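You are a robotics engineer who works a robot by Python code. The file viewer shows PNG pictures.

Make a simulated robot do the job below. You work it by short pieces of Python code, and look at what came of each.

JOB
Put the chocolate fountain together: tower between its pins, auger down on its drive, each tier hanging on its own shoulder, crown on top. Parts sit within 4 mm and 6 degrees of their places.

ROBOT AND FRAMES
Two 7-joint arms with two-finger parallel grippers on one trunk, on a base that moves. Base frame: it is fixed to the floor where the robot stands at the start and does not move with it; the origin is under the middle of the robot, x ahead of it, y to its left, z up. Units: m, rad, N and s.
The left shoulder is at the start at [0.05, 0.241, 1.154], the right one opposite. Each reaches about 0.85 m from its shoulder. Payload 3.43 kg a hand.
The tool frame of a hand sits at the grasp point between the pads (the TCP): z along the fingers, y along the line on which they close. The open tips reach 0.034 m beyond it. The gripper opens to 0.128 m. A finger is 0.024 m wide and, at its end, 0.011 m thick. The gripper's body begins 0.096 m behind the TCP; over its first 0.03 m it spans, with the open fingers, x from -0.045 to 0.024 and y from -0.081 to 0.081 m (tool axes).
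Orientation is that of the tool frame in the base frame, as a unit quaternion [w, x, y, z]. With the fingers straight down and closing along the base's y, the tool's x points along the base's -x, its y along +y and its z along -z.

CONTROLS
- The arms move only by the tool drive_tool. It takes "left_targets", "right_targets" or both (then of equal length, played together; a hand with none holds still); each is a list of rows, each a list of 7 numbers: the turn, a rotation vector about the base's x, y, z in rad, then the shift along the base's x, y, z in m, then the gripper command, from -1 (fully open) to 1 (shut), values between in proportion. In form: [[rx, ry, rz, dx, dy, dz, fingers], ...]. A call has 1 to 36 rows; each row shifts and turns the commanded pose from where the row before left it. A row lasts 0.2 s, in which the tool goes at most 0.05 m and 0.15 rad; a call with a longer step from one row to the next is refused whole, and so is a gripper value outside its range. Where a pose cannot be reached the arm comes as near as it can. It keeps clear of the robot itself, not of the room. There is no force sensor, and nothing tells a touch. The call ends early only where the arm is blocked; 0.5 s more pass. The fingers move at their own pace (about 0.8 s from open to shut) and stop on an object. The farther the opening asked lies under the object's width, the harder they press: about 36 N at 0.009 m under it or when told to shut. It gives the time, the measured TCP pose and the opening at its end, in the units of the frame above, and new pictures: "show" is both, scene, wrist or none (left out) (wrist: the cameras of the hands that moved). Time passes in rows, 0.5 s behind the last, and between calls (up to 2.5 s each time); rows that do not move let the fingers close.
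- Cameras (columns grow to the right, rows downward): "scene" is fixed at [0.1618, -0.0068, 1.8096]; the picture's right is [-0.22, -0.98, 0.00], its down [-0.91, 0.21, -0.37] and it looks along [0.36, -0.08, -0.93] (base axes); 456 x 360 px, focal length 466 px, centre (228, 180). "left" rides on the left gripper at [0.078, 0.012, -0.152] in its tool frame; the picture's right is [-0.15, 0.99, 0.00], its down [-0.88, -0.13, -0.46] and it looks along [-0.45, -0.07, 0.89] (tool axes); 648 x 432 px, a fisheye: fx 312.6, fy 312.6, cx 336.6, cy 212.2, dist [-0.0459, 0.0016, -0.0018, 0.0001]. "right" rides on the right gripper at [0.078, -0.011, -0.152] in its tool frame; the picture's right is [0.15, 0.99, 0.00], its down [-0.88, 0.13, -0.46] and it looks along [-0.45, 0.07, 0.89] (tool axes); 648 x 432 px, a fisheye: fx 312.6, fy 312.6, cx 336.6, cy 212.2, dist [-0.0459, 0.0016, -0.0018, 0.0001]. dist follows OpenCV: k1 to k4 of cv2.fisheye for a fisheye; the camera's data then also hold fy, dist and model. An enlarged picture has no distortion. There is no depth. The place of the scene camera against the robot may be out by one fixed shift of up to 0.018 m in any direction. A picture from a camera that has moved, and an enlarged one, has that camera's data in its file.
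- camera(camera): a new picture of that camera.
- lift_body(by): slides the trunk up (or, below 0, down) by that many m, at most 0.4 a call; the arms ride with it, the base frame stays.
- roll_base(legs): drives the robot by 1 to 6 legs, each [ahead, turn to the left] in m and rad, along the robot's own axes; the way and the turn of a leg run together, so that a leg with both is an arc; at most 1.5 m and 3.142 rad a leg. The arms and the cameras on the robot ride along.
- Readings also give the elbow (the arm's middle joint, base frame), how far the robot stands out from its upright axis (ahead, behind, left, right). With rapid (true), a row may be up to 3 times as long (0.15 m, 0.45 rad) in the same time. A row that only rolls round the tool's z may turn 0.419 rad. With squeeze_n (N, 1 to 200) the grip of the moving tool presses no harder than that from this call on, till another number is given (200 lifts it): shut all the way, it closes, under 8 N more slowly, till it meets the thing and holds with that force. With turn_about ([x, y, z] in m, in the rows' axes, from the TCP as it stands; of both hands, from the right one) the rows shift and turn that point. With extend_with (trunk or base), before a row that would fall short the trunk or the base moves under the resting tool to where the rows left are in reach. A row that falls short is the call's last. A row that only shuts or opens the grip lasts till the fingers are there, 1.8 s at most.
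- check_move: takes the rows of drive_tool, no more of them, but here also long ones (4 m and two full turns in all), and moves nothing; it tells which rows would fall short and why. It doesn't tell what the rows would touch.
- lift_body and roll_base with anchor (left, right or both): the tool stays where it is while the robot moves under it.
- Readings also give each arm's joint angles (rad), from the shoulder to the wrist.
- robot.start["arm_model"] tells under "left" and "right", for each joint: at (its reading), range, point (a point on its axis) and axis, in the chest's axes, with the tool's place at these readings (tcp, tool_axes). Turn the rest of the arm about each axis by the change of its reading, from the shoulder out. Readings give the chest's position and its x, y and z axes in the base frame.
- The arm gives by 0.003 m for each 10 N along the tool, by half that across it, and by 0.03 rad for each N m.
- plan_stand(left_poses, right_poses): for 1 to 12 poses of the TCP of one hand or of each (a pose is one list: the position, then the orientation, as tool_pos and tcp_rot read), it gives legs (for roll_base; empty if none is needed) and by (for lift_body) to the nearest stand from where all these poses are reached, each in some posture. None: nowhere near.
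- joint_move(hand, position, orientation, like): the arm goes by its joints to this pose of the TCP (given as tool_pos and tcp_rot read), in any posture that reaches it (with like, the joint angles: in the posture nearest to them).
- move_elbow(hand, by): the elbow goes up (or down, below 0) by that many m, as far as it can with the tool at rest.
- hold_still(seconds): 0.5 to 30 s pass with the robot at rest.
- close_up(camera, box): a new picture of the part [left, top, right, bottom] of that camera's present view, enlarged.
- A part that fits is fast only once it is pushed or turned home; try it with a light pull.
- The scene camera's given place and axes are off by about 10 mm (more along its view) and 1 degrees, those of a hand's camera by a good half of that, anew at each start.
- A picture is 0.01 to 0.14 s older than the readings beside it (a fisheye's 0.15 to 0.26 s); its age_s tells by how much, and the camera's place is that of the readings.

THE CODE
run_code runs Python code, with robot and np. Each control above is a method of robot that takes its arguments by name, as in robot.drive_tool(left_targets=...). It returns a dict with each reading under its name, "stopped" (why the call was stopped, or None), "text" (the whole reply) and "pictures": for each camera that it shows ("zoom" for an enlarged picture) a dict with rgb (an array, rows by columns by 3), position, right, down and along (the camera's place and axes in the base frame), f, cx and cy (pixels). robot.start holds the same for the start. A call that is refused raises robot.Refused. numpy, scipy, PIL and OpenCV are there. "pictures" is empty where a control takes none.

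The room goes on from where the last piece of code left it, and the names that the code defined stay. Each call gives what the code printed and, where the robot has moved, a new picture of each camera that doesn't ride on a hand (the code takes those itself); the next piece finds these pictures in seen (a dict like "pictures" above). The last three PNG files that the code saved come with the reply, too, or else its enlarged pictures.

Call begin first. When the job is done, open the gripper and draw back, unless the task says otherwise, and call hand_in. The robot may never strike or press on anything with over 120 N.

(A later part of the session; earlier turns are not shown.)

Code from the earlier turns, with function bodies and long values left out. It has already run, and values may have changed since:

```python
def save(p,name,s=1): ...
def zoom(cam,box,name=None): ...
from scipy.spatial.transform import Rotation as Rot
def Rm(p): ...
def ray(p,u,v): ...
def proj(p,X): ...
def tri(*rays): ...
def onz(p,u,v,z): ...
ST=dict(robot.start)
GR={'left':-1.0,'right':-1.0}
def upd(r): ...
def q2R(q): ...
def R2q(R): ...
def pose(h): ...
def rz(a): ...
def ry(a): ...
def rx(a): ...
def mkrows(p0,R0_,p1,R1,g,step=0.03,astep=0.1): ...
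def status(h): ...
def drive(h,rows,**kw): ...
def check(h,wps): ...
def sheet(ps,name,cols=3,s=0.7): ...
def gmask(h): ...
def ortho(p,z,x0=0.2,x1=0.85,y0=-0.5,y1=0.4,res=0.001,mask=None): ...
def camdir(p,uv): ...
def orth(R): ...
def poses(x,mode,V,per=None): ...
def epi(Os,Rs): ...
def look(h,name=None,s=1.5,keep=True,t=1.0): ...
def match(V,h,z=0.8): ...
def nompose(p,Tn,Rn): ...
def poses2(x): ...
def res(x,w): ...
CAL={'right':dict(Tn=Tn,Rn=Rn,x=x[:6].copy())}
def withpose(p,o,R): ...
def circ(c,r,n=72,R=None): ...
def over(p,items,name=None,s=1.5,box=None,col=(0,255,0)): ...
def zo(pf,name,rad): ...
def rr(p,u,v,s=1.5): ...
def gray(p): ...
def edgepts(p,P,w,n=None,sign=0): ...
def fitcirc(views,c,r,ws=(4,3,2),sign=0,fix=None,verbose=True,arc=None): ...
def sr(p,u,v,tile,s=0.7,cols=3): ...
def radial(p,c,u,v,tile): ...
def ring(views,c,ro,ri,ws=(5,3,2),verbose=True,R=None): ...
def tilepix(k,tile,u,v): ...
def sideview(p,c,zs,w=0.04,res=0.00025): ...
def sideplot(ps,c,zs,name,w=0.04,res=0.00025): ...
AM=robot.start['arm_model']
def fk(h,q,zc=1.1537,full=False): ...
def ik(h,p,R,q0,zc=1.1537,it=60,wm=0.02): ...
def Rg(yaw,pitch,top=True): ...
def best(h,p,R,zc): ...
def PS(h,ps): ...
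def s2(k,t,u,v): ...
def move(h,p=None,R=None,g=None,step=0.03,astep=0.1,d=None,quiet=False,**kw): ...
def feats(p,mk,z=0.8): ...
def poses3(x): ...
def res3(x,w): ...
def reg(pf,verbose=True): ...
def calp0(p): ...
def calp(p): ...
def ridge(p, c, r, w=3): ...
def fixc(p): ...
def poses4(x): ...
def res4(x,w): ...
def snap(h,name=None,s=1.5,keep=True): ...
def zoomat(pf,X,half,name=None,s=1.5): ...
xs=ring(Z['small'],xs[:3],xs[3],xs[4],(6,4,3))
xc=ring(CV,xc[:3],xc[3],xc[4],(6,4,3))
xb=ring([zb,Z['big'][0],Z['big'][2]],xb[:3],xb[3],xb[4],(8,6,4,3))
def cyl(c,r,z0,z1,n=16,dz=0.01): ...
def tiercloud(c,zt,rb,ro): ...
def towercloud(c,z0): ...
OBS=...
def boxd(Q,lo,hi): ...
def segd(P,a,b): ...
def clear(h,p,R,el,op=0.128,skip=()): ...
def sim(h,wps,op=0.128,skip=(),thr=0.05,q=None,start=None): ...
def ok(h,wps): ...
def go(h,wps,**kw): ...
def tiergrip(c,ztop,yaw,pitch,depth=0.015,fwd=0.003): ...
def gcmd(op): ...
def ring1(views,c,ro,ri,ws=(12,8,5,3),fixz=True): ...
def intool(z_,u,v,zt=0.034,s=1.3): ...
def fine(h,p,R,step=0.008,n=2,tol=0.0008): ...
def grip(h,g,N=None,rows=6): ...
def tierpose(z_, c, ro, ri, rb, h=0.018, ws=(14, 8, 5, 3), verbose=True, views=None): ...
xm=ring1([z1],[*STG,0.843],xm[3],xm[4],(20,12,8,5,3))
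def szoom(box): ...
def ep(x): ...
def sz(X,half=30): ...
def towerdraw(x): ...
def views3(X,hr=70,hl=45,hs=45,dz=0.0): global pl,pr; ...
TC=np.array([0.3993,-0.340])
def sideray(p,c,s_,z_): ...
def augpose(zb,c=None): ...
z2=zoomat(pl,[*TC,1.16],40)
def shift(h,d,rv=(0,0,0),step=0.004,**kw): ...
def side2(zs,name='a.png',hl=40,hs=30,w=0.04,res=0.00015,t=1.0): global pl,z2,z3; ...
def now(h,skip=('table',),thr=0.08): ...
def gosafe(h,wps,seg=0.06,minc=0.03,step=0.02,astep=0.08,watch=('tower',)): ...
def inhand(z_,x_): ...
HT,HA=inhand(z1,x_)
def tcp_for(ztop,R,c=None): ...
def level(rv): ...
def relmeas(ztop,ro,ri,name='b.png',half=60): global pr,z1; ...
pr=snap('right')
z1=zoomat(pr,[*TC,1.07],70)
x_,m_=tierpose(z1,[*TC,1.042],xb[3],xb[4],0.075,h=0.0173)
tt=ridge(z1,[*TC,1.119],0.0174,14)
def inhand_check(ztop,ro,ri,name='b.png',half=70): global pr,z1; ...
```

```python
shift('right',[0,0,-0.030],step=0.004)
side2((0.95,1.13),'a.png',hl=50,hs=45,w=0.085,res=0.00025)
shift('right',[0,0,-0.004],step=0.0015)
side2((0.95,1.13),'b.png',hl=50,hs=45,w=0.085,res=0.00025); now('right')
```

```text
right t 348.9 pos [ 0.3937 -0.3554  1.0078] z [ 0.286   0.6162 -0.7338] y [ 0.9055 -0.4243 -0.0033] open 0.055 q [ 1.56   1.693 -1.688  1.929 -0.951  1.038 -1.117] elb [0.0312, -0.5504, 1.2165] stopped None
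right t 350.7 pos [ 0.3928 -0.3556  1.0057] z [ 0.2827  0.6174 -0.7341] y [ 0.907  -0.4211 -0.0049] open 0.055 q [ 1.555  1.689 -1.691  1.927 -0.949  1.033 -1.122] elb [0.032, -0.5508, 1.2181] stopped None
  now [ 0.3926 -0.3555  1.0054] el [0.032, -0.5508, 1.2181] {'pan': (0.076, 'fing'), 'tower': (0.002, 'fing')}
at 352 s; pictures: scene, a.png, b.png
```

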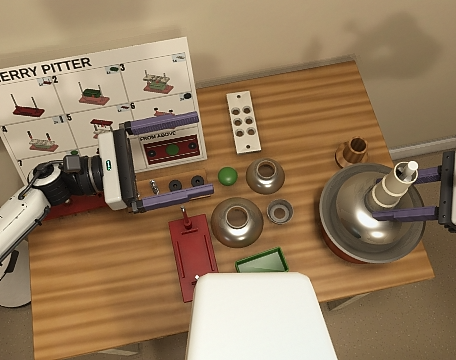

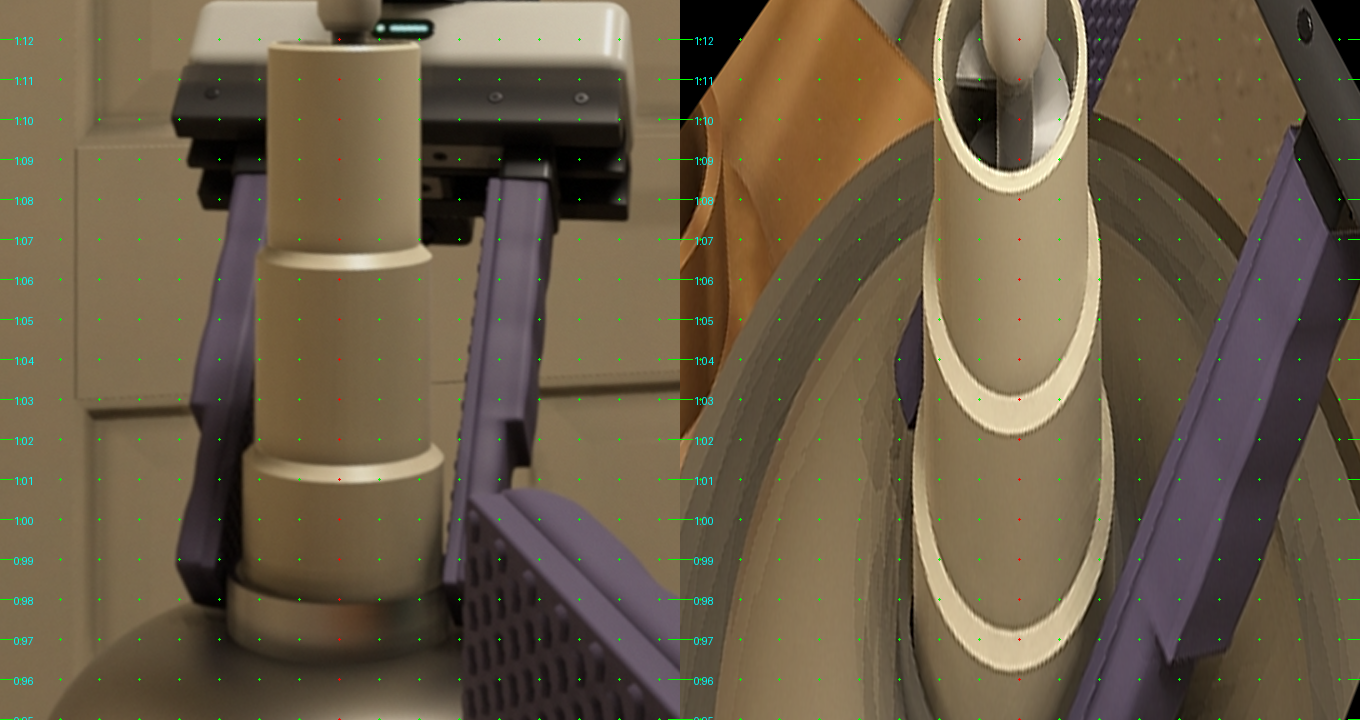

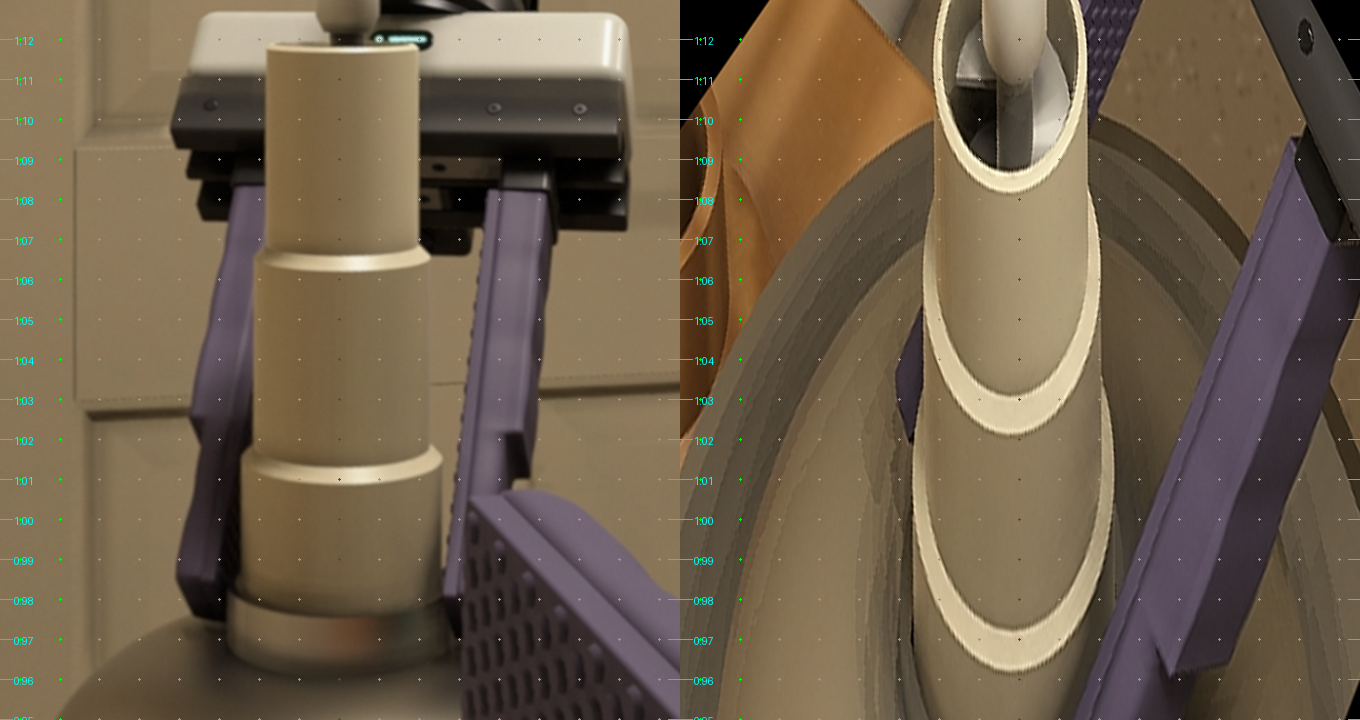

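```python
grip('right',gcmd(0.065),rows=4); grip('right',gcmd(0.09),rows=4)
f=np.array([np.cos(np.radians(65)),np.sin(np.radians(65)),0])
shift('right',-0.01*f+[0,0,0.015],step=0.006); shift('right',-0.06*f+[0,0,0.04],step=0.015)
pr=look('right'); reg(pr); z1=zoomat(pr,[*TC,0.99],80)
side2((0.92,1.13),'a.png',hl=55,hs=50,w=0.085,res=0.00025,t=0.5)
def tierdraw(zt,ro,rb,c=None):
    c=TC if c is None else c; return [circ([*c,zt],ro),circ([*c,zt-0.0428],rb)]
over(z1,tierdraw(0.986,0.0279,0.0755),'b.png',s=1.3)
```

```text
right t 353.1 pos [ 0.3927 -0.3544  1.0043] z [ 0.2824  0.6182 -0.7335] y [ 0.9062 -0.4228 -0.0074] open 0.0654 q [ 1.553  1.689 -1.693  1.925 -0.949  1.031 -1.126] elb [0.032, -0.5508, 1.2181] stopped None
right t 354.5 pos [ 0.3927 -0.3545  1.0043] z [ 0.2824  0.6182 -0.7335] y [ 0.9062 -0.4228 -0.0074] open 0.0903 q [ 1.553  1.689 -1.693  1.925 -0.949  1.031 -1.126] elb [0.032, -0.5508, 1.2181] stopped None
right t 355.7 pos [ 0.3895 -0.3641  1.0202] z [ 0.2842  0.6169 -0.734 ] y [ 0.9053 -0.4248 -0.0065] open 0.0903 q [ 1.569  1.714 -1.656  1.918 -0.939  1.089 -1.121] elb [0.0246, -0.5477, 1.2199] stopped None
right t 357.1 pos [ 0.3624 -0.4197  1.0588] z [ 0.2848  0.615  -0.7353] y [ 0.9053 -0.4248 -0.0047] open 0.0903 q [ 1.613  1.808 -1.55   1.817 -0.88   1.325 -1.19 ] elb [-0.0021, -0.5474, 1.2152] stopped None
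reg n 155 rot [-0.01  0.01 -0.03] mm [ 0.1 -0.2 -0. ] med 0.27 0.25
at 359 s; pictures: scene, a.png, b.png
```

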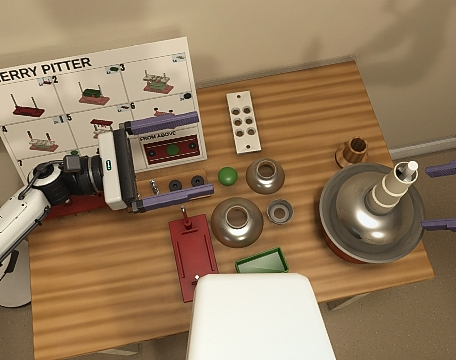

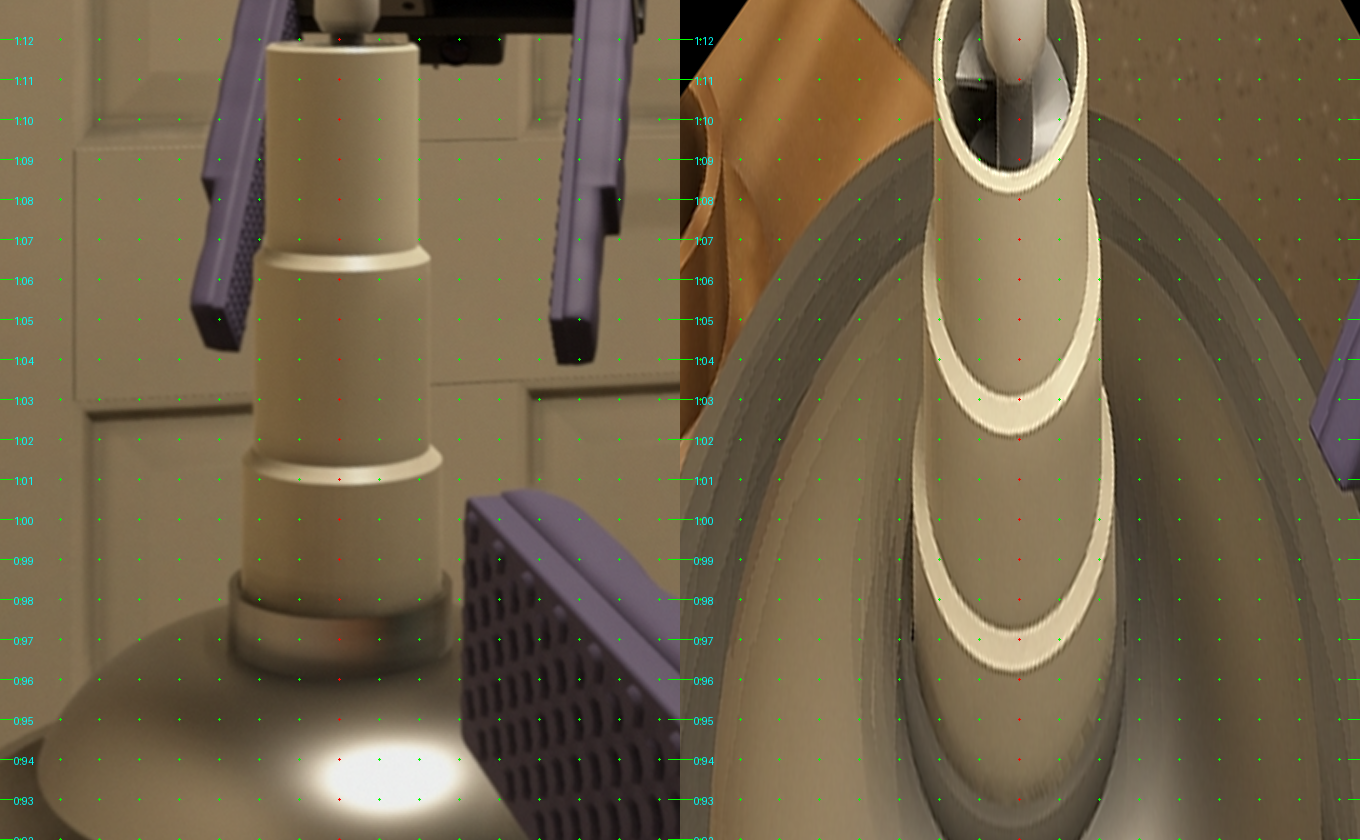

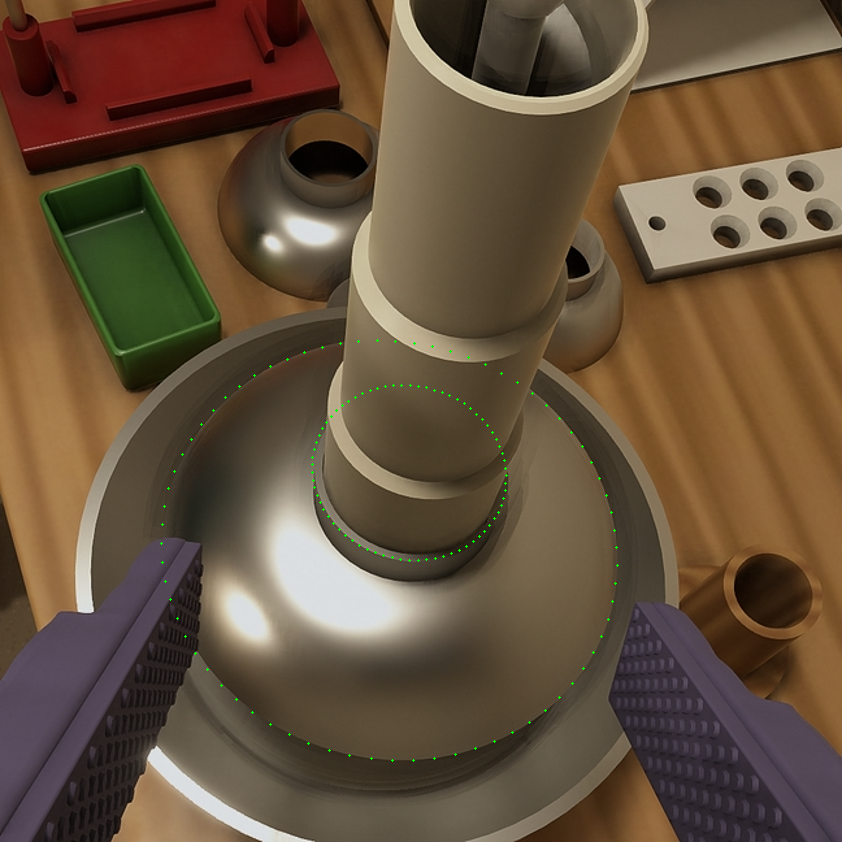

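```python
OBS['tower']=np.concatenate([OBS['tower'],tiercloud(TC,0.986,0.0755,0.028)])
WL=[([0.52,0.05,1.14],Rg(-90,75)),([0.50,0.28,1.20],Rg(-85,60))]
go('left',WL)
go('right',[([0.35,-0.43,1.16],Rg(65,43)),([0.36,-0.42,1.25],Rg(60,40)),([0.45,-0.12,1.24],Rg(20,33))]); now('right')
for yaw,pitch in ((10,35),(-10,35),(-25,30),(10,25),(30,30)):
    pm,Rm_=tiergrip(xm,0.8425,yaw,pitch); print(yaw,pitch); sim('right',[(pm+[0,0,0.25],Rm_),(pm,Rm_)],0.075,thr=0.1,skip=('table','mid','tray','crown','small','ball','poster'))
```

```text
left t 361.6 pos [0.4997 0.2809 1.2011] z [ 0.0728 -0.8641 -0.498 ] y [-0.9965 -0.0836 -0.0006] open 0.1279 q [ 2.016  1.14  -1.918  1.33  -0.389  1.407 -1.354] elb [0.1844, 0.5163, 1.2849] stopped None
right t 366.6 pos [ 0.4498 -0.1225  1.2389] z [ 0.5129  0.1828 -0.8388] y [ 0.3435 -0.9391  0.0053] open 0.0903 q [ 1.979  0.744 -1.285  2.014 -1.525  1.613  0.962] elb [0.2679, -0.4359, 1.3249] stopped None
  now [ 0.4498 -0.1225  1.2389] el [0.2679, -0.4359, 1.3249] {}
10 35
 -> [ 0.4533 -0.0828  1.1117] ikerr 0.000 q [ 1.8  0.6 -1.5  2.2 -1.9  1.5  1.4] el [ 0.31 -0.41  1.28] {}
 -> [ 0.4533 -0.0828  0.8617] ikerr 0.000 q [ 1.3  0.6 -1.9  2.1 -2.6  1.2  1.6] el [ 0.31 -0.39  1.15] {'pan': (0.056, 'body'), 'post1': (0.043, 'body'), 'post2': (0.051, 'fing'), 'tower': (0.014, 'fore')}
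-10 35
 -> [ 0.4533 -0.0781  1.1117] ikerr 0.000 q [ 1.9  0.4 -1.6  2.1 -1.9  1.7  1.8] el [ 0.33 -0.36  1.31] {'tower': (0.099, 'elb')}
 -> [ 0.4533 -0.0781  0.8617] ikerr 0.000 q [ 1.4  0.4 -2.   2.  -2.5  1.4  2. ] el [ 0.34 -0.33  1.17] {'pan': (0.085, 'body'), 'post1': (0.013, 'back'), 'post2': (0.044, 'body'), 'tower': (-0.016, 'elb')}
-25 30
 -> [ 0.4571 -0.076   1.1124] ikerr 0.000 q [ 1.9  0.3 -1.6  1.9 -1.7  1.8  2. ] el [ 0.33 -0.33  1.31] {}
 -> [ 0.4571 -0.076   0.8624] ikerr 0.000 q [ 1.5  0.3 -2.   1.8 -2.3  1.5  2.2] el [ 0.35 -0.3   1.18] {'pan': (0.099, 'body'), 'post1': (0.037, 'back'), 'post2': (0.019, 'body'), 'tower': (-0.009, 'elb')}
10 25
 -> [ 0.4593 -0.0817  1.113 ] ikerr 0.000 q [ 1.8  0.6 -1.5  2.  -1.7  1.6  1.3] el [ 0.31 -0.39  1.29] {'tower': (0.098, 'elb')}
 -> [ 0.4593 -0.0817  0.863 ] ikerr 0.000 q [ 1.4  0.5 -1.8  2.  -2.3  1.2  1.5] el [ 0.32 -0.38  1.16] {'pan': (0.058, 'body'), 'post1': (0.045, 'body'), 'post2': (0.051, 'fing'), 'tower': (0.005, 'fore')}
30 30
 -> [ 0.4575 -0.0857  1.1124] ikerr 0.000 q [ 1.7  0.7 -1.4  2.1 -1.7  1.4  0.9] el [ 0.29 -0.43  1.27] {'tower': (0.1, 'fore')}
 -> [ 0.4575 -0.0857  0.8624] ikerr 0.000 q [ 1.3  0.7 -1.8  2.  -2.4  1.   1. ] el [ 0.28 -0.43  1.14] {'pan': (0.032, 'body'), 'post1': (0.074, 'body'), 'post2': (0.055, 'fing'), 'tower': (0.016, 'fore')}
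at 367 s; pictures: scene
```

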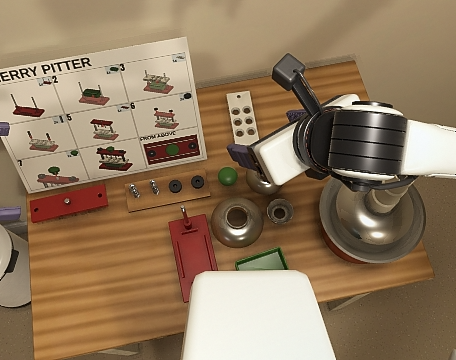

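```python
def nullscan(h,p,R,q0,zc):
    lo,hi=np.array(AM[h]['range']).T; q,e,m,el=ik(h,p,R,q0,zc,40); out=[]
    if e>0.002: return out
    for sg in (1,-1):
        qq=q.copy(); prev=None
        for i in range(40):
            P,RR,pts,axs=fk(h,qq,zc,True); Jm=np.concatenate([np.cross(axs,P-pts).T,axs.T]); nv=np.linalg.svd(Jm)[2][-1]
            if prev is None: nv*=sg*np.sign(nv[0])
            elif nv@prev<0: nv=-nv
            prev=nv; qq=qq+0.1*nv
            for k in range(3):
                P,RR,pts,axs=fk(h,qq,zc,True); Jm=np.concatenate([np.cross(axs,P-pts).T,axs.T]); qq=qq+np.linalg.pinv(Jm)@np.concatenate([p-P,Rot.from_matrix(R@RR.T).as_rotvec()])
            if (qq<lo).any() or (qq>hi).any(): break
            out.append((qq.copy(),pts[3]))
    return out
q0=[1.3,0.6,-1.9,2.1,-2.5,1.2,1.6]
for nm,c,zt_ in (('mid',xm,0.8425),('small',xs,0.8425),('crown',xc,0.832)):
    for yaw,pitch in ((25,30),(10,30),(-15,30),(0,15),(0,0)):
        p,R=tiergrip(c,zt_,yaw,pitch); o=nullscan('right',p,R,q0,1.222)
        if not o: print(nm,yaw,pitch,'none'); continue
        o.sort(key=lambda a:-a[1][2]); s_=''
        for q,el in (o[0],o[min(4,len(o)-1)]):
            cl=clear('right',p,R,el,0.075,[k for k in OBS if k not in('tower','pan','post1','post2')]); s_+=' | el %s q %s tw %.3f %s'%(el.round(2),q.round(1),*cl['tower'])
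        print(nm,yaw,pitch,s_,'other %.3f'%min(cl[k][0] for k in('pan','post1','post2')))
```

```text
mid 25 30  | el [ 0.34 -0.31  1.31] q [ 1.9  0.3 -2.6  2.  -2.5  0.6  1.9] tw 0.063 body | el [ 0.33 -0.35  1.27] q [ 1.8  0.4 -2.4  2.  -2.5  0.7  1.7] tw 0.037 fore other 0.036
mid 10 30  | el [ 0.34 -0.27  1.32] q [ 1.9  0.1 -2.6  2.  -2.4  0.7  2.2] tw 0.087 body | el [ 0.35 -0.32  1.28] q [ 1.8  0.3 -2.4  2.  -2.4  0.9  2. ] tw 0.058 fore other 0.043
mid -15 30  | el [ 0.34 -0.2   1.32] q [ 2.  -0.1 -2.5  1.9 -2.   0.9  2.5] tw 0.116 body | el [ 0.35 -0.26  1.28] q [ 1.8  0.1 -2.4  1.9 -2.1  1.1  2.3] tw 0.087 elb other 0.028
mid 0 15  | el [ 0.34 -0.25  1.33] q [ 2.   0.1 -2.5  1.8 -1.6  0.6  1.7] tw 0.103 body | el [ 0.35 -0.3   1.29] q [ 1.8  0.2 -2.3  1.8 -1.8  0.8  1.6] tw 0.073 fore other 0.029
mid 0 0  | el [ 0.35 -0.24  1.31] q [ 1.9  0.  -2.5  1.5 -0.9  0.7  1. ] tw 0.106 body | el [ 0.35 -0.28  1.28] q [ 1.8  0.2 -2.4  1.5 -1.2  0.9  1.1] tw 0.080 fore other 0.025
small 25 30  | el [ 0.32 -0.38  1.29] q [ 1.9  0.5 -2.5  1.7 -2.1  0.4  1.2] tw -0.014 fore | el [ 0.3  -0.42  1.25] q [ 1.7  0.6 -2.3  1.7 -2.1  0.5  1. ] tw -0.030 fore other 0.013
small 10 30  | el [ 0.33 -0.36  1.29] q [ 1.9  0.4 -2.5  1.8 -2.2  0.5  1.6] tw 0.011 fore | el [ 0.32 -0.4   1.25] q [ 1.7  0.6 -2.3  1.8 -2.2  0.7  1.4] tw -0.013 fore other 0.003
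small -15 30  | el [ 0.34 -0.31  1.29] q [ 1.9  0.3 -2.5  1.7 -2.1  0.8  2. ] tw 0.052 body | el [ 0.34 -0.35  1.25] q [ 1.7  0.4 -2.3  1.7 -2.2  1.   1.9] tw 0.017 fore other 0.022
small 0 15  | el [ 0.34 -0.32  1.3 ] q [ 1.9  0.3 -2.5  1.5 -1.4  0.6  1.1] tw 0.041 fore | el [ 0.34 -0.35  1.26] q [ 1.7  0.4 -2.3  1.5 -1.6  0.8  1.1] tw 0.011 fore other 0.029
small 0 0  | el [ 0.35 -0.28  1.27] q [ 1.8  0.2 -2.6  1.1 -0.8  0.9  0.5] tw 0.055 fore | el [ 0.35 -0.31  1.25] q [ 1.7  0.3 -2.3  1.1 -1.1  1.   0.6] tw 0.029 fore other 0.057
crown 25 30  | el [ 0.29 -0.43  1.27] q [ 1.8  0.7 -2.5  2.1 -2.6  0.6  1.6] tw 0.000 body | el [ 0.27 -0.46  1.24] q [ 1.7  0.8 -2.3  2.1 -2.5  0.7  1.3] tw 0.000 body other 0.000
crown 10 30  | el [ 0.31 -0.4   1.28] q [ 1.8  0.6 -2.5  2.1 -2.6  0.8  1.9] tw 0.000 body | el [ 0.29 -0.44  1.23] q [ 1.7  0.7 -2.3  2.1 -2.5  0.9  1.7] tw 0.000 body other 0.000
crown -15 30  | el [ 0.34 -0.33  1.3 ] q [ 1.9  0.3 -2.6  2.1 -2.3  1.   2.4] tw 0.020 body | el [ 0.33 -0.37  1.25] q [ 1.7  0.5 -2.4  2.1 -2.4  1.1  2.2] tw 0.020 body other 0.001
crown 0 15  | el [ 0.32 -0.36  1.31] q [ 1.9  0.4 -2.5  1.9 -1.9  0.7  1.6] tw 0.007 body | el [ 0.31 -0.4   1.26] q [ 1.8  0.6 -2.3  1.9 -1.9  0.9  1.5] tw 0.006 fore other 0.001
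crown 0 0  | el [ 0.33 -0.34  1.3 ] q [ 1.9  0.4 -2.5  1.6 -1.2  0.8  1. ] tw 0.013 body | el [ 0.33 -0.37  1.26] q [ 1.8  0.5 -2.3  1.6 -1.4  0.9  1. ] tw 0.002 fore other 0.012
at 367 s; pictures: none, as the robot has not moved
```

```python
go('right',[([0.36,-0.44,1.28],Rg(60,50))])
HD=0.0
_fk=fk
def fk(h,q,zc=1.1537,full=False):
    out=_fk(h,q,zc,True); Rz=rz(HD); o=np.array([*BXY,0])
    P,RR,pts,axs=Rz@out[0]+o,Rz@out[1],out[2]@Rz.T+o,out[3]@Rz.T
    return (P,RR,pts,axs) if full else (P,RR)
BXY=np.zeros(2)
def clear(h,p,R,el,op=0.128,skip=()):
    out={}; sh=rz(HD)@np.array([0.05,0.241 if h=='left' else -0.241,ST['chest position'][2]])+[*BXY,0]; w=p-0.236*R[:,2]
    for k,P in OBS.items():
        if k in skip: continue
        Q=(P-p)@R; Qa=Q.copy(); Qa[:,1]=abs(Qa[:,1])
        ds={'fing':min(boxd(Qa,[-0.012,op/2,-0.02],[0.012,op/2+0.014,0.034]).min(),boxd(Qa,[-0.016,op/2,-0.096],[0.016,op/2+0.022,-0.02]).min()),'body':boxd(Q,[-0.045,-0.081,-0.126],[0.024,0.081,-0.096]).min(),
            'back':boxd(Q,[-0.05,-0.07,-0.19],[0.045,0.07,-0.126]).min(),'cam':boxd(Q,[0.04,-0.035,-0.19],[0.095,0.035,-0.14]).min(),
            'wrist':np.linalg.norm(P-w,axis=1).min()-0.06,'fore':segd(P,w,el).min()-0.055,'elb':np.linalg.norm(P-el,axis=1).min()-0.07,'upper':segd(P,sh,el).min()-0.06}
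        b=min(ds,key=ds.get); out[k]=(ds[b],b)
    return out
HD=-30.0
q0=[1.8,0.5,-1.8,1.8,-1.2,1.0,-0.5]
for nm,c,zt_,opts in (('mid',xm,0.8425,((10,35),(0,35),(5,42))),('small',xs,0.8425,((-60,35),(-40,35))),('crown',xc,0.832,((-70,35),(-60,25))),('tw',TC,1.036,((-70,35),(-50,35),(-70,42))),('twhigh',TC,1.23,((-70,35),(-50,35),(-70,42)))):
    for yaw,pitch in opts:
        p,R=tiergrip(c,zt_,yaw,pitch); q,e,m,el=ik('left',p,R,q0,1.222,40)
        print(nm,yaw,pitch,'e %.3f m %.2f'%(e,m),q.round(1),el.round(2),{k:(round(float(v[0]),3),v[1]) for k,v in clear('left',p,R,el,0.075,('table',nm)).items() if v[0]<0.05})
HD=0.0
print(ST['stands out'])
```

```text
right t 369.4 pos [ 0.3584 -0.4379  1.2801] z [ 0.389   0.6662 -0.6363] y [ 0.8641 -0.5033  0.0013] open 0.0903 q [ 1.728  1.642 -1.012  1.552 -0.806  1.751 -0.777] elb [0.0441, -0.5541, 1.2338] stopped None
mid 10 35 e 0.000 m 0.38 [ 1.5  0.4 -2.   2.  -2.3  1.6  2.5] [0.47 0.13 1.18] {'post1': (0.043, 'body'), 'small': (0.05, 'fing'), 'crown': (0.016, 'fing')}
mid 0 35 e 0.000 m 0.44 [ 1.5  0.5 -2.   2.1 -2.4  1.6  2.3] [0.47 0.15 1.18] {'post1': (0.024, 'body'), 'post2': (0.05, 'fing'), 'crown': (0.016, 'fing')}
mid 5 42 e 0.000 m 0.32 [ 1.4  0.3 -2.1  2.  -2.4  1.7  2.5] [0.46 0.11 1.18] {'post1': (0.033, 'body'), 'crown': (0.015, 'fing'), 'tray': (0.048, 'fing')}
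small -60 35 e 0.000 m 0.62 [ 1.3  0.8 -1.8  1.7 -2.2  0.7  0.8] [0.46 0.24 1.16] {'crown': (0.022, 'fing'), 'ball': (0.023, 'fing')}
small -40 35 e 0.000 m 0.41 [ 1.4  0.6 -1.8  1.8 -2.5  1.   1.3] [0.47 0.21 1.16] {'post2': (0.049, 'back'), 'crown': (0.031, 'fing'), 'ball': (0.018, 'fing')}
crown -70 35 e 0.000 m 0.45 [ 1.2  0.8 -1.7  1.9 -2.4  0.8  0.8] [0.46 0.25 1.14] {'pan': (0.027, 'fing'), 'post2': (0.035, 'back'), 'mid': (0.026, 'fing'), 'small': (0.012, 'fing'), 'tray': (0.032, 'fing')}
crown -60 25 e 0.000 m 0.64 [ 1.4  0.6 -1.9  1.9 -2.2  1.   1. ] [0.47 0.19 1.17] {'pan': (0.019, 'fing'), 'mid': (0.02, 'fing'), 'small': (0.015, 'fing'), 'tray': (0.047, 'fing')}
tw -70 35 e 0.000 m 0.63 [ 1.8  0.2 -1.8  1.7 -1.8  1.   0.9] [0.45 0.08 1.3 ] {'tower': (0.013, 'fing')}
tw -50 35 e 0.000 m 0.49 [ 1.9  0.1 -1.8  1.7 -1.9  1.2  1.4] [0.42 0.04 1.31] {'tower': (0.013, 'fing')}
tw -70 42 e 0.000 m 0.67 [ 1.8  0.3 -1.8  1.8 -2.1  0.9  1.1] [0.45 0.1  1.29] {'tower': (0.013, 'fing')}
twhigh -70 35 e 0.000 m 0.59 [ 2.2  0.2 -1.6  1.5 -1.3  1.2  0.6] [0.4  0.09 1.4 ] {}
twhigh -50 35 e 0.000 m 0.47 [ 2.2  0.1 -1.7  1.4 -1.4  1.3  1.1] [0.38 0.06 1.41] {}
twhigh -70 42 e 0.000 m 0.67 [ 2.2  0.3 -1.6  1.6 -1.5  1.1  0.8] [0.41 0.11 1.39] {}
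[0.58, 0.28, 0.576, 0.644]
at 369 s; pictures: scene
```

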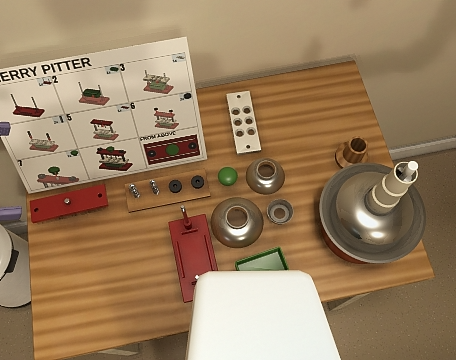

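```python
r=upd(robot.roll_base(legs=[[0.0,-0.26]])); print(r['stopped'],ST['robot x, y, heading'],[l for l in r['text'].split('\n') if ':' not in l]); save(r['pictures']['scene'],'a.png',1.5)
assert not r['stopped']
r=upd(robot.roll_base(legs=[[0.0,-0.26]])); print(r['text'])
```

```text
None [0.0006, -0.0017, -0.262] []
time_s: 372.6
left_tool_pos: [0.5733, -0.0062, 1.2013]
left_tcp_rot: [-0.423, -0.463, 0.731, -0.268]
left_opening: 0.1279
left_joint angles: [2.019, 1.134, -1.913, 1.326, -0.391, 1.412, -1.347]
left_elbow: [0.4177, 0.3513, 1.2837]
right_tool_pos: [0.0931, -0.5585, 1.28]
right_tcp_rot: [-0.109, 0.875, 0.232, 0.41]
right_opening: 0.0903
right_joint angles: [1.728, 1.637, -1.005, 1.552, -0.812, 1.754, -0.77]
right_elbow: [-0.2373, -0.4991, 1.231]
trunk travel left (down, up): [-0.395, 0.006]
robot x, y, heading: [-0.0006, -0.0028, -0.523]
stands out: [0.58, 0.28, 0.576, 0.644]
chest position: [0.0003, 0.0003, 1.2245]
chest axes: [[0.8666, -0.4991, 0.0], [0.4991, 0.8666, 0.0002], [-0.0001, -0.0001, 1.0]]
at 373 s; pictures: scene, a.png
```

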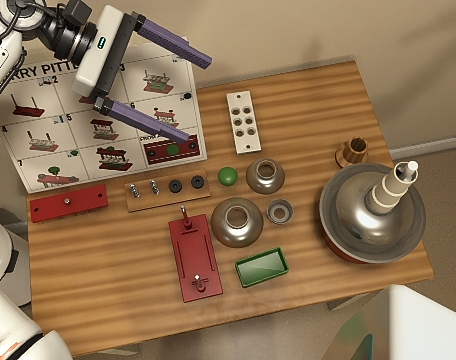

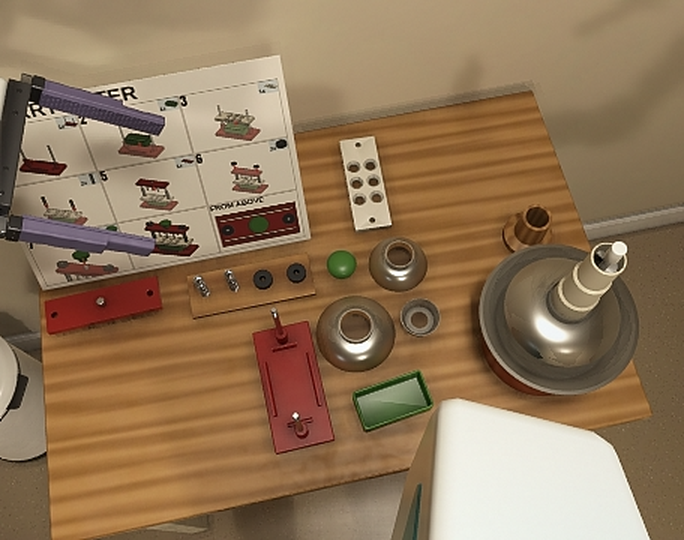

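```python
HD=-29.95
GR['right']=-1.0
WR=[([0.17,-0.56,1.20],Rg(40,70)),([0.22,-0.53,1.08],Rg(45,92))]
sim('right',WR,thr=0.1); go('right',WR)
pr=look('right','a.png'); reg(pr)
pm,Rm_=tiergrip(xm,0.8425,12,35)
GR['left']=gcmd(0.072)
W=[([0.50,-0.04,1.16],Rg(-60,40)),([0.46,-0.08,1.10],Rg(0,35)),(pm+[0,0,0.14],Rm_),(pm+[0,0,0.045],Rm_),(pm,Rm_)]
sim('left',W,0.072,thr=0.06,skip=('table',)); print(ok('left',W))
```

```text
-> [ 0.17 -0.56  1.2 ] ikerr 0.000 q [ 1.5  1.6 -1.3  1.5 -0.4  1.4 -1.3] el [-0.22 -0.51  1.23] {}
 -> [ 0.22 -0.53  1.08] ikerr 0.000 q [ 1.2  1.4 -1.6  1.3  0.2  1.4 -2. ] el [-0.16 -0.53  1.19] {}
right t 375.5 pos [ 0.2202 -0.5315  1.0791] z [0.7066 0.7066 0.0373] y [ 0.7072 -0.7071 -0.0014] open 0.1281 q [ 1.143  1.379 -1.562  1.325  0.14   1.4   -2.002] elb [-0.1642, -0.5297, 1.1903] stopped None
reg: few 3
 -> [ 0.5  -0.04  1.16] ikerr 0.000 q [ 2.5  1.2 -2.1  2.2 -1.5  1.   0.5] el [0.38 0.39 1.32] {}
 -> [ 0.46 -0.08  1.1 ] ikerr 0.000 q [ 2.3  0.4 -2.1  2.2 -1.6  1.4  2.1] el [0.41 0.18 1.42] {}
 -> [ 0.4534 -0.0832  1.0017] ikerr 0.000 q [ 2.1  0.3 -2.2  2.1 -1.7  1.4  2.5] el [0.42 0.11 1.37] {}
 -> [ 0.4534 -0.0832  0.9067] ikerr 0.000 q [ 1.9  0.2 -2.4  2.  -1.9  1.3  2.7] el [0.44 0.07 1.31] {'post1': (0.048, 'body'), 'post2': (0.052, 'fing'), 'mid': (0.031, 'fing'), 'crown': (0.045, 'fing')}
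 -> [ 0.4534 -0.0832  0.8617] ikerr 0.000 q [ 1.8  0.1 -2.4  1.9 -2.   1.3  2.7] el [0.44 0.05 1.28] {'pan': (0.052, 'body'), 'post1': (0.047, 'body'), 'post2': (0.052, 'fing'), 'mid': (0.009, 'fing'), 'small': (0.049, 'fing'), 'crown': (0.017, 'fing'), 'tray': (0.051, 'fing')}
True
at 376 s; pictures: scene, a.png
```

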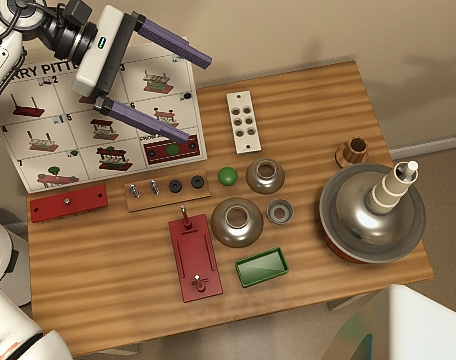

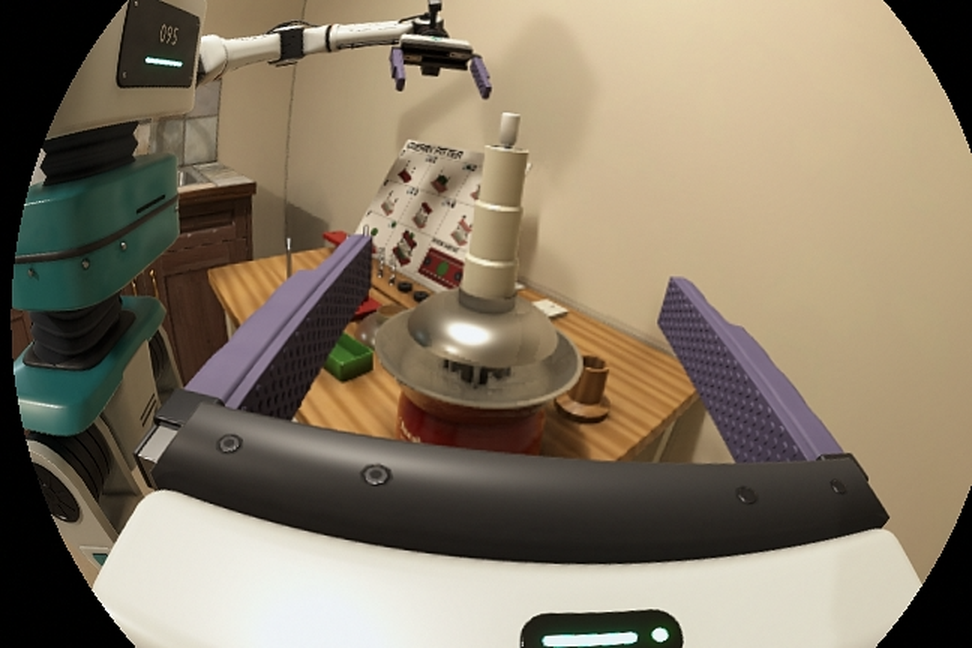

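```python
go('left',W[:2],step=0.025); now('left')
gosafe('left',W[2:4],seg=0.06,step=0.015,watch=('tower','post1','post2'),minc=0.025)
pl=look('left','a.png'); reg(pl); z1=zoomat(pl,[xm[0],xm[1],0.843],65)
xm2=ring1([z1],[xm[0],xm[1],0.8425],xm[3],xm[4],(20,12,8,5,3)); over(z1,[circ(xm[:3],xm[3]),circ(xm[:3],xm[4])],'b.png',s=1.3)
```

```text
left t 381.7 pos [ 0.4603 -0.0811  1.0966] z [ 0.576  -0.0045 -0.8175] y [ 0.002  -1.      0.0069] open 0.0716 q [ 2.316  0.457 -2.08   2.189 -1.632  1.41   2.142] elb [0.4134, 0.1812, 1.4098] stopped None
  now [ 0.4603 -0.0811  1.0966] el [0.4134, 0.1812, 1.4098] {}
  now [ 0.452  -0.0828  1.0026] el [0.4272, 0.1099, 1.3696] {'post2': (0.061, 'fing')}
  now [ 0.4539 -0.0829  0.9058] el [0.4582, 0.0961, 1.2723] {'pan': (0.061, 'body'), 'post1': (0.047, 'body'), 'post2': (0.052, 'fing'), 'mid': (0.03, 'fing'), 'small': (0.074, 'fing'), 'crown': (0.045, 'fing'), 'ball': (0.08, 'fing'), 'tray': (0.08, 'fing')}
left t 386.5 pos [ 0.4539 -0.0829  0.9058] z [ 0.5652  0.114  -0.8171] y [ 0.2033 -0.9791  0.004 ] open 0.0716 q [ 1.763  0.276 -2.213  2.03  -2.047  1.468  2.592] elb [0.4582, 0.0961, 1.2723] stopped None
reg n 287 rot [ 0.04 -0.01  0.01] mm [ 0.3 -0.1 -0.2] med 0.22 0.21
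ring1 [ 0.467  -0.0803  0.8425  0.0248  0.0226] med 0.25 241
at 387 s; pictures: scene, a.png, b.png
```

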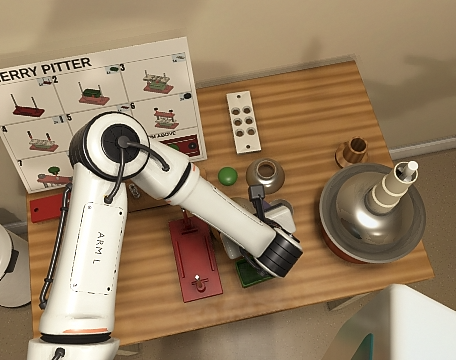

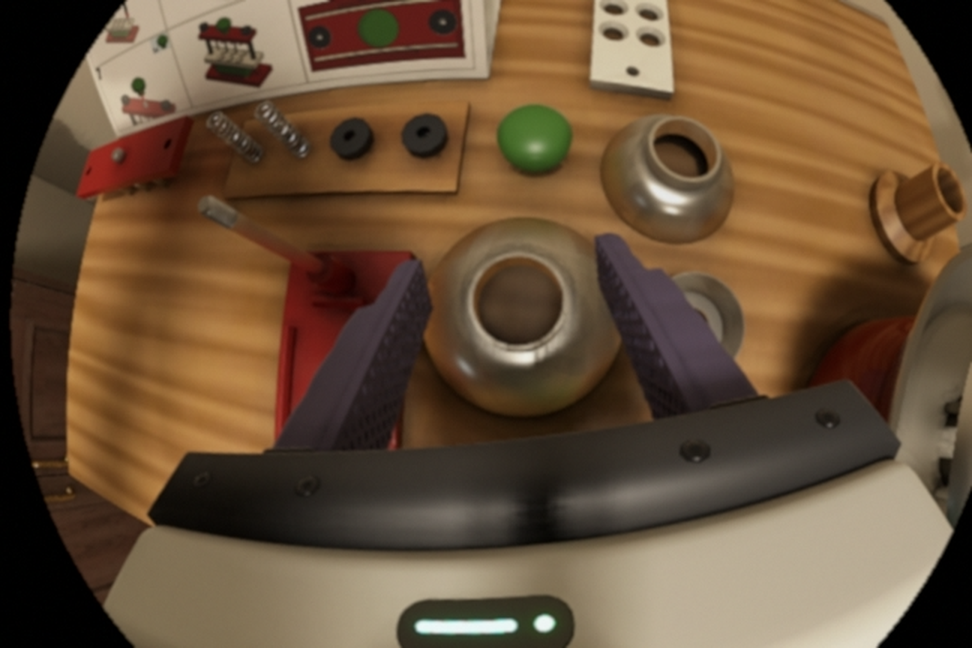

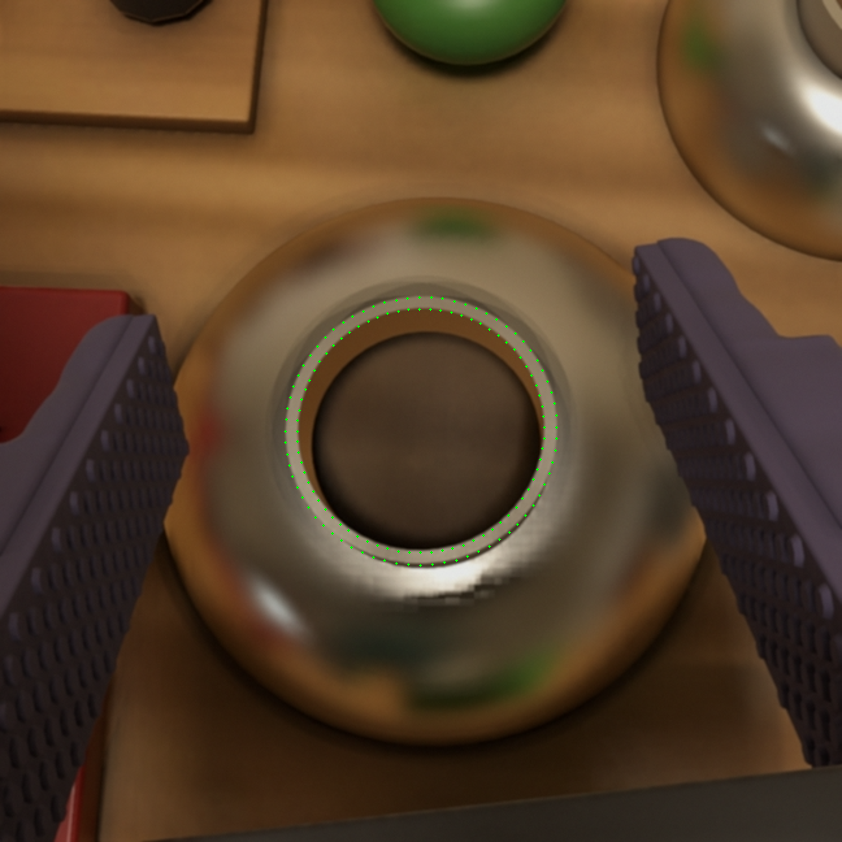

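```python
print(intool(z1,155,316),intool(z1,636,248),intool(z1,188,448))
xm[:2]=xm2[:2]; pm,Rm_=tiergrip(xm,0.8425,12,35,depth=0.0135)
fine('left',pm,Rm_,n=1); now('left')
grip('left',1.0,28,rows=7)
def inhand(z_,x_):
    c=CAL[z_['hand']]; Rc=c['Rn']@Rot.from_rotvec(c['x'][:3]).as_matrix(); oc=c['Tn']+c['Rn']@c['x'][3:]
    Rw=Rc@Rm(z_).T; return oc+Rw@(x_[:3]-z_['position']), Rw@Rot.from_rotvec([x_[3],x_[4],0]).as_matrix()[:,2]
pl=look('left'); z1=zoomat(pl,[xm[0],xm[1],0.843],70); x_,m_=tierpose(z1,[*xm[:2],0.842],xm[3],xm[4],0.06,h=0.0173); print(inhand(z1,x_))
shift('left',[0,0,0.04],step=0.008)
pl=look('left'); z1=zoomat(pl,[xm[0],xm[1],0.883],70); x_,m_=tierpose(z1,[*xm[:2],0.882],xm[3],xm[4],0.06,h=0.0173); over(z1,m_,'a.png',s=1.2)
HT,HA=inhand(z1,x_); print(HT,HA)
```

```text
[ 0.0105 -0.0365  0.034 ] [0.0106 0.0375 0.034 ] [-0.0123 -0.0363  0.034 ]
left t 390.2 pos [ 0.4536 -0.0827  0.8634] z [ 0.5652  0.1234 -0.8156] y [ 0.2112 -0.9774 -0.0016] open 0.0716 q [ 1.574  0.297 -2.166  1.95  -2.187  1.529  2.569] elb [0.4628, 0.1001, 1.2173] stopped None
  now [ 0.4536 -0.0827  0.8634] el [0.4628, 0.1001, 1.2173] {'pan': (0.052, 'body'), 'post1': (0.047, 'body'), 'post2': (0.052, 'fing'), 'mid': (0.011, 'fing'), 'small': (0.051, 'fing'), 'crown': (0.019, 'fing'), 'ball': (0.071, 'fing'), 'tray': (0.052, 'fing')}
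left t 392.5 pos [ 0.4537 -0.0835  0.863 ] z [ 0.5652  0.1234 -0.8156] y [ 0.2112 -0.9774 -0.0016] open 0.0491 q [ 1.574  0.297 -2.166  1.95  -2.187  1.529  2.567] elb [0.4628, 0.1001, 1.2173] stopped None
tier [ 0.4659 -0.0801  0.842 ] tilt deg [-0.058 -0.075] med 0.25 [[120, 120, 63]]
(array([-0.001 ,  0.0005,  0.0253]), array([ 0.578 , -0.0029, -0.816 ]))
left t 394.9 pos [ 0.454  -0.0838  0.9029] z [ 0.5639  0.1227 -0.8167] y [ 0.2094 -0.9778 -0.0024] open 0.0491 q [ 1.649  0.332 -2.105  2.018 -2.115  1.578  2.534] elb [0.4649, 0.1069, 1.2396] stopped None
tier [ 0.467  -0.0802  0.8816] tilt deg [ 0.1241 -0.1385] med 0.25 [[119, 120, 63]]
[-0.001   0.0005  0.0253] [ 0.5751 -0.0015 -0.8181]
at 396 s; pictures: scene, a.png
```

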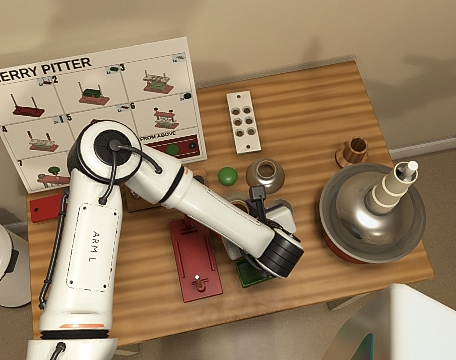

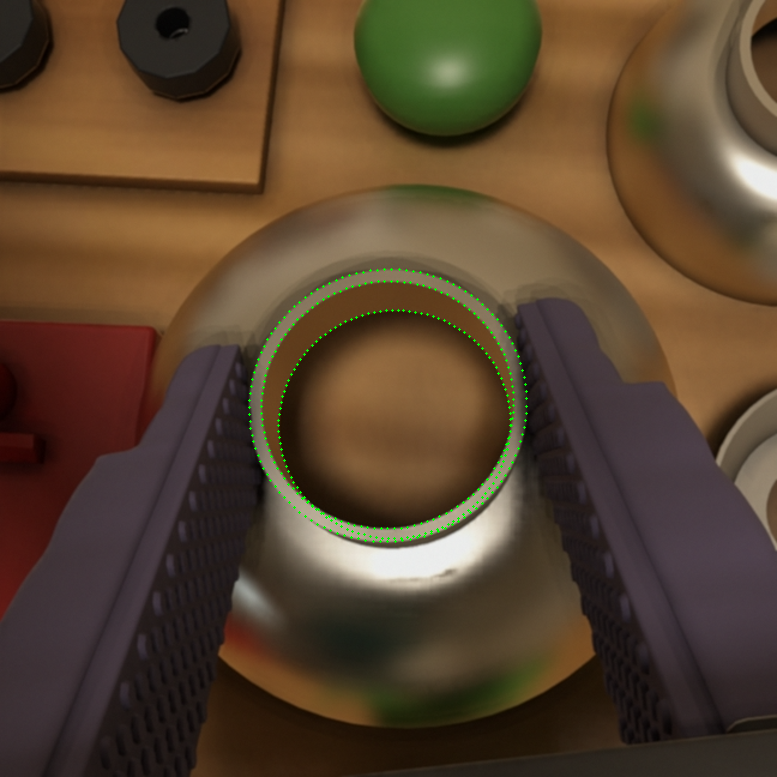

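```python
del OBS['mid']
Rp=Rg(-70,35)
W=[(pm+[0,0,0.16],Rm_),([0.46,-0.08,1.12],Rg(-10,35)),([0.45,-0.12,1.25],Rg(-60,35)),(tcp_for(1.23,Rp),Rp),(tcp_for(1.035,Rp),Rp)]
sim('left',W,0.05,thr=0.06,skip=('table',)); print(ok('left',W))
go('left',W[:4],step=0.02,astep=0.08); now('left')
go('left',[(tcp_for(1.175,Rp),Rp)],step=0.01)
def side1(zs,name='a.png',hr=60,w=0.07,res=0.00015):
    global pr,z2
    pr=snap('right',keep=False); z2=zoomat(pr,[*TC,np.mean(zs)],hr); sideplot([z2],TC,zs,name,w=w,res=res)
def relmeas(ztop,ro,ri,name='b.png',half=60):
    global pl,z1
    pl=look('left'); reg(pl,False); z1=zoomat(pl,[*TC,ztop],half)
    x_,m_=tierpose(z1,[*TC,ztop],ro,ri,0.075,h=0.0173); tt=ridge(z1,[*TC,1.119],0.0174,10); print('tower top',tt)
    over(z1,m_+[circ([*TC,1.119],0.019),circ([*TC,1.15],0.008,24)],name,s=1.3); print('tier - TC',(x_[:2]-TC)*1000,'mm',inhand(z1,x_)); return x_,tt[0]
x_,tt=relmeas(1.175,xm[3],xm[4]); side1((1.08,1.20))
```

```text
-> [ 0.4538 -0.0831  1.0232] ikerr 0.000 q [ 1.9  0.4 -1.9  2.1 -1.8  1.7  2.4] el [0.46 0.14 1.31] {'post1': (0.054, 'body')}
 -> [ 0.46 -0.08  1.12] ikerr 0.000 q [ 2.1  0.6 -1.8  2.2 -1.8  1.6  1.9] el [0.45 0.22 1.35] {}
 -> [ 0.45 -0.12  1.25] ikerr 0.000 q [ 2.2  0.8 -1.5  2.  -1.4  1.4  0.7] el [0.43 0.28 1.35] {}
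 -> [ 0.3951 -0.327   1.2513] ikerr 0.000 q [ 2.1  0.2 -1.5  1.5 -1.4  1.3  0.7] el [0.42 0.09 1.38] {}
 -> [ 0.3951 -0.327   1.0563] ikerr 0.000 q [ 1.8  0.2 -1.8  1.7 -1.8  1.   0.9] el [0.45 0.08 1.3 ] {'tower': (0.003, 'fing')}
True
left t 404.6 pos [ 0.3965 -0.3263  1.2529] z [ 0.1981 -0.5348 -0.8214] y [-0.9369 -0.3496  0.0016] open 0.0491 q [ 2.08   0.19  -1.501  1.461 -1.449  1.292  0.663] elb [0.4157, 0.0825, 1.3794] stopped None
  now [ 0.3965 -0.3263  1.2529] el [0.4157, 0.0825, 1.3794] {'tower': (0.069, 'fing')}
left t 406.2 pos [ 0.3947 -0.3264  1.1963] z [ 0.1961 -0.5355 -0.8215] y [-0.9393 -0.3431 -0.0006] open 0.0491 q [ 2.004  0.22  -1.56   1.578 -1.543  1.204  0.738] elb [0.4252, 0.0862, 1.3522] stopped None
tier [ 0.3994 -0.3395  1.1755] tilt deg [ 0.0009 -0.0725] med 0.25 [[112, 103, 44]]
tower top (array([ 0.3998, -0.338 ,  1.119 ]), np.float64(0.26184816285127466), np.int64(64))
tier - TC [0.0888 0.4536] mm (array([-0.001 ,  0.0005,  0.025 ]), array([ 0.5747, -0.0005, -0.8184]))
at 407 s; pictures: scene, b.png, a.png
```

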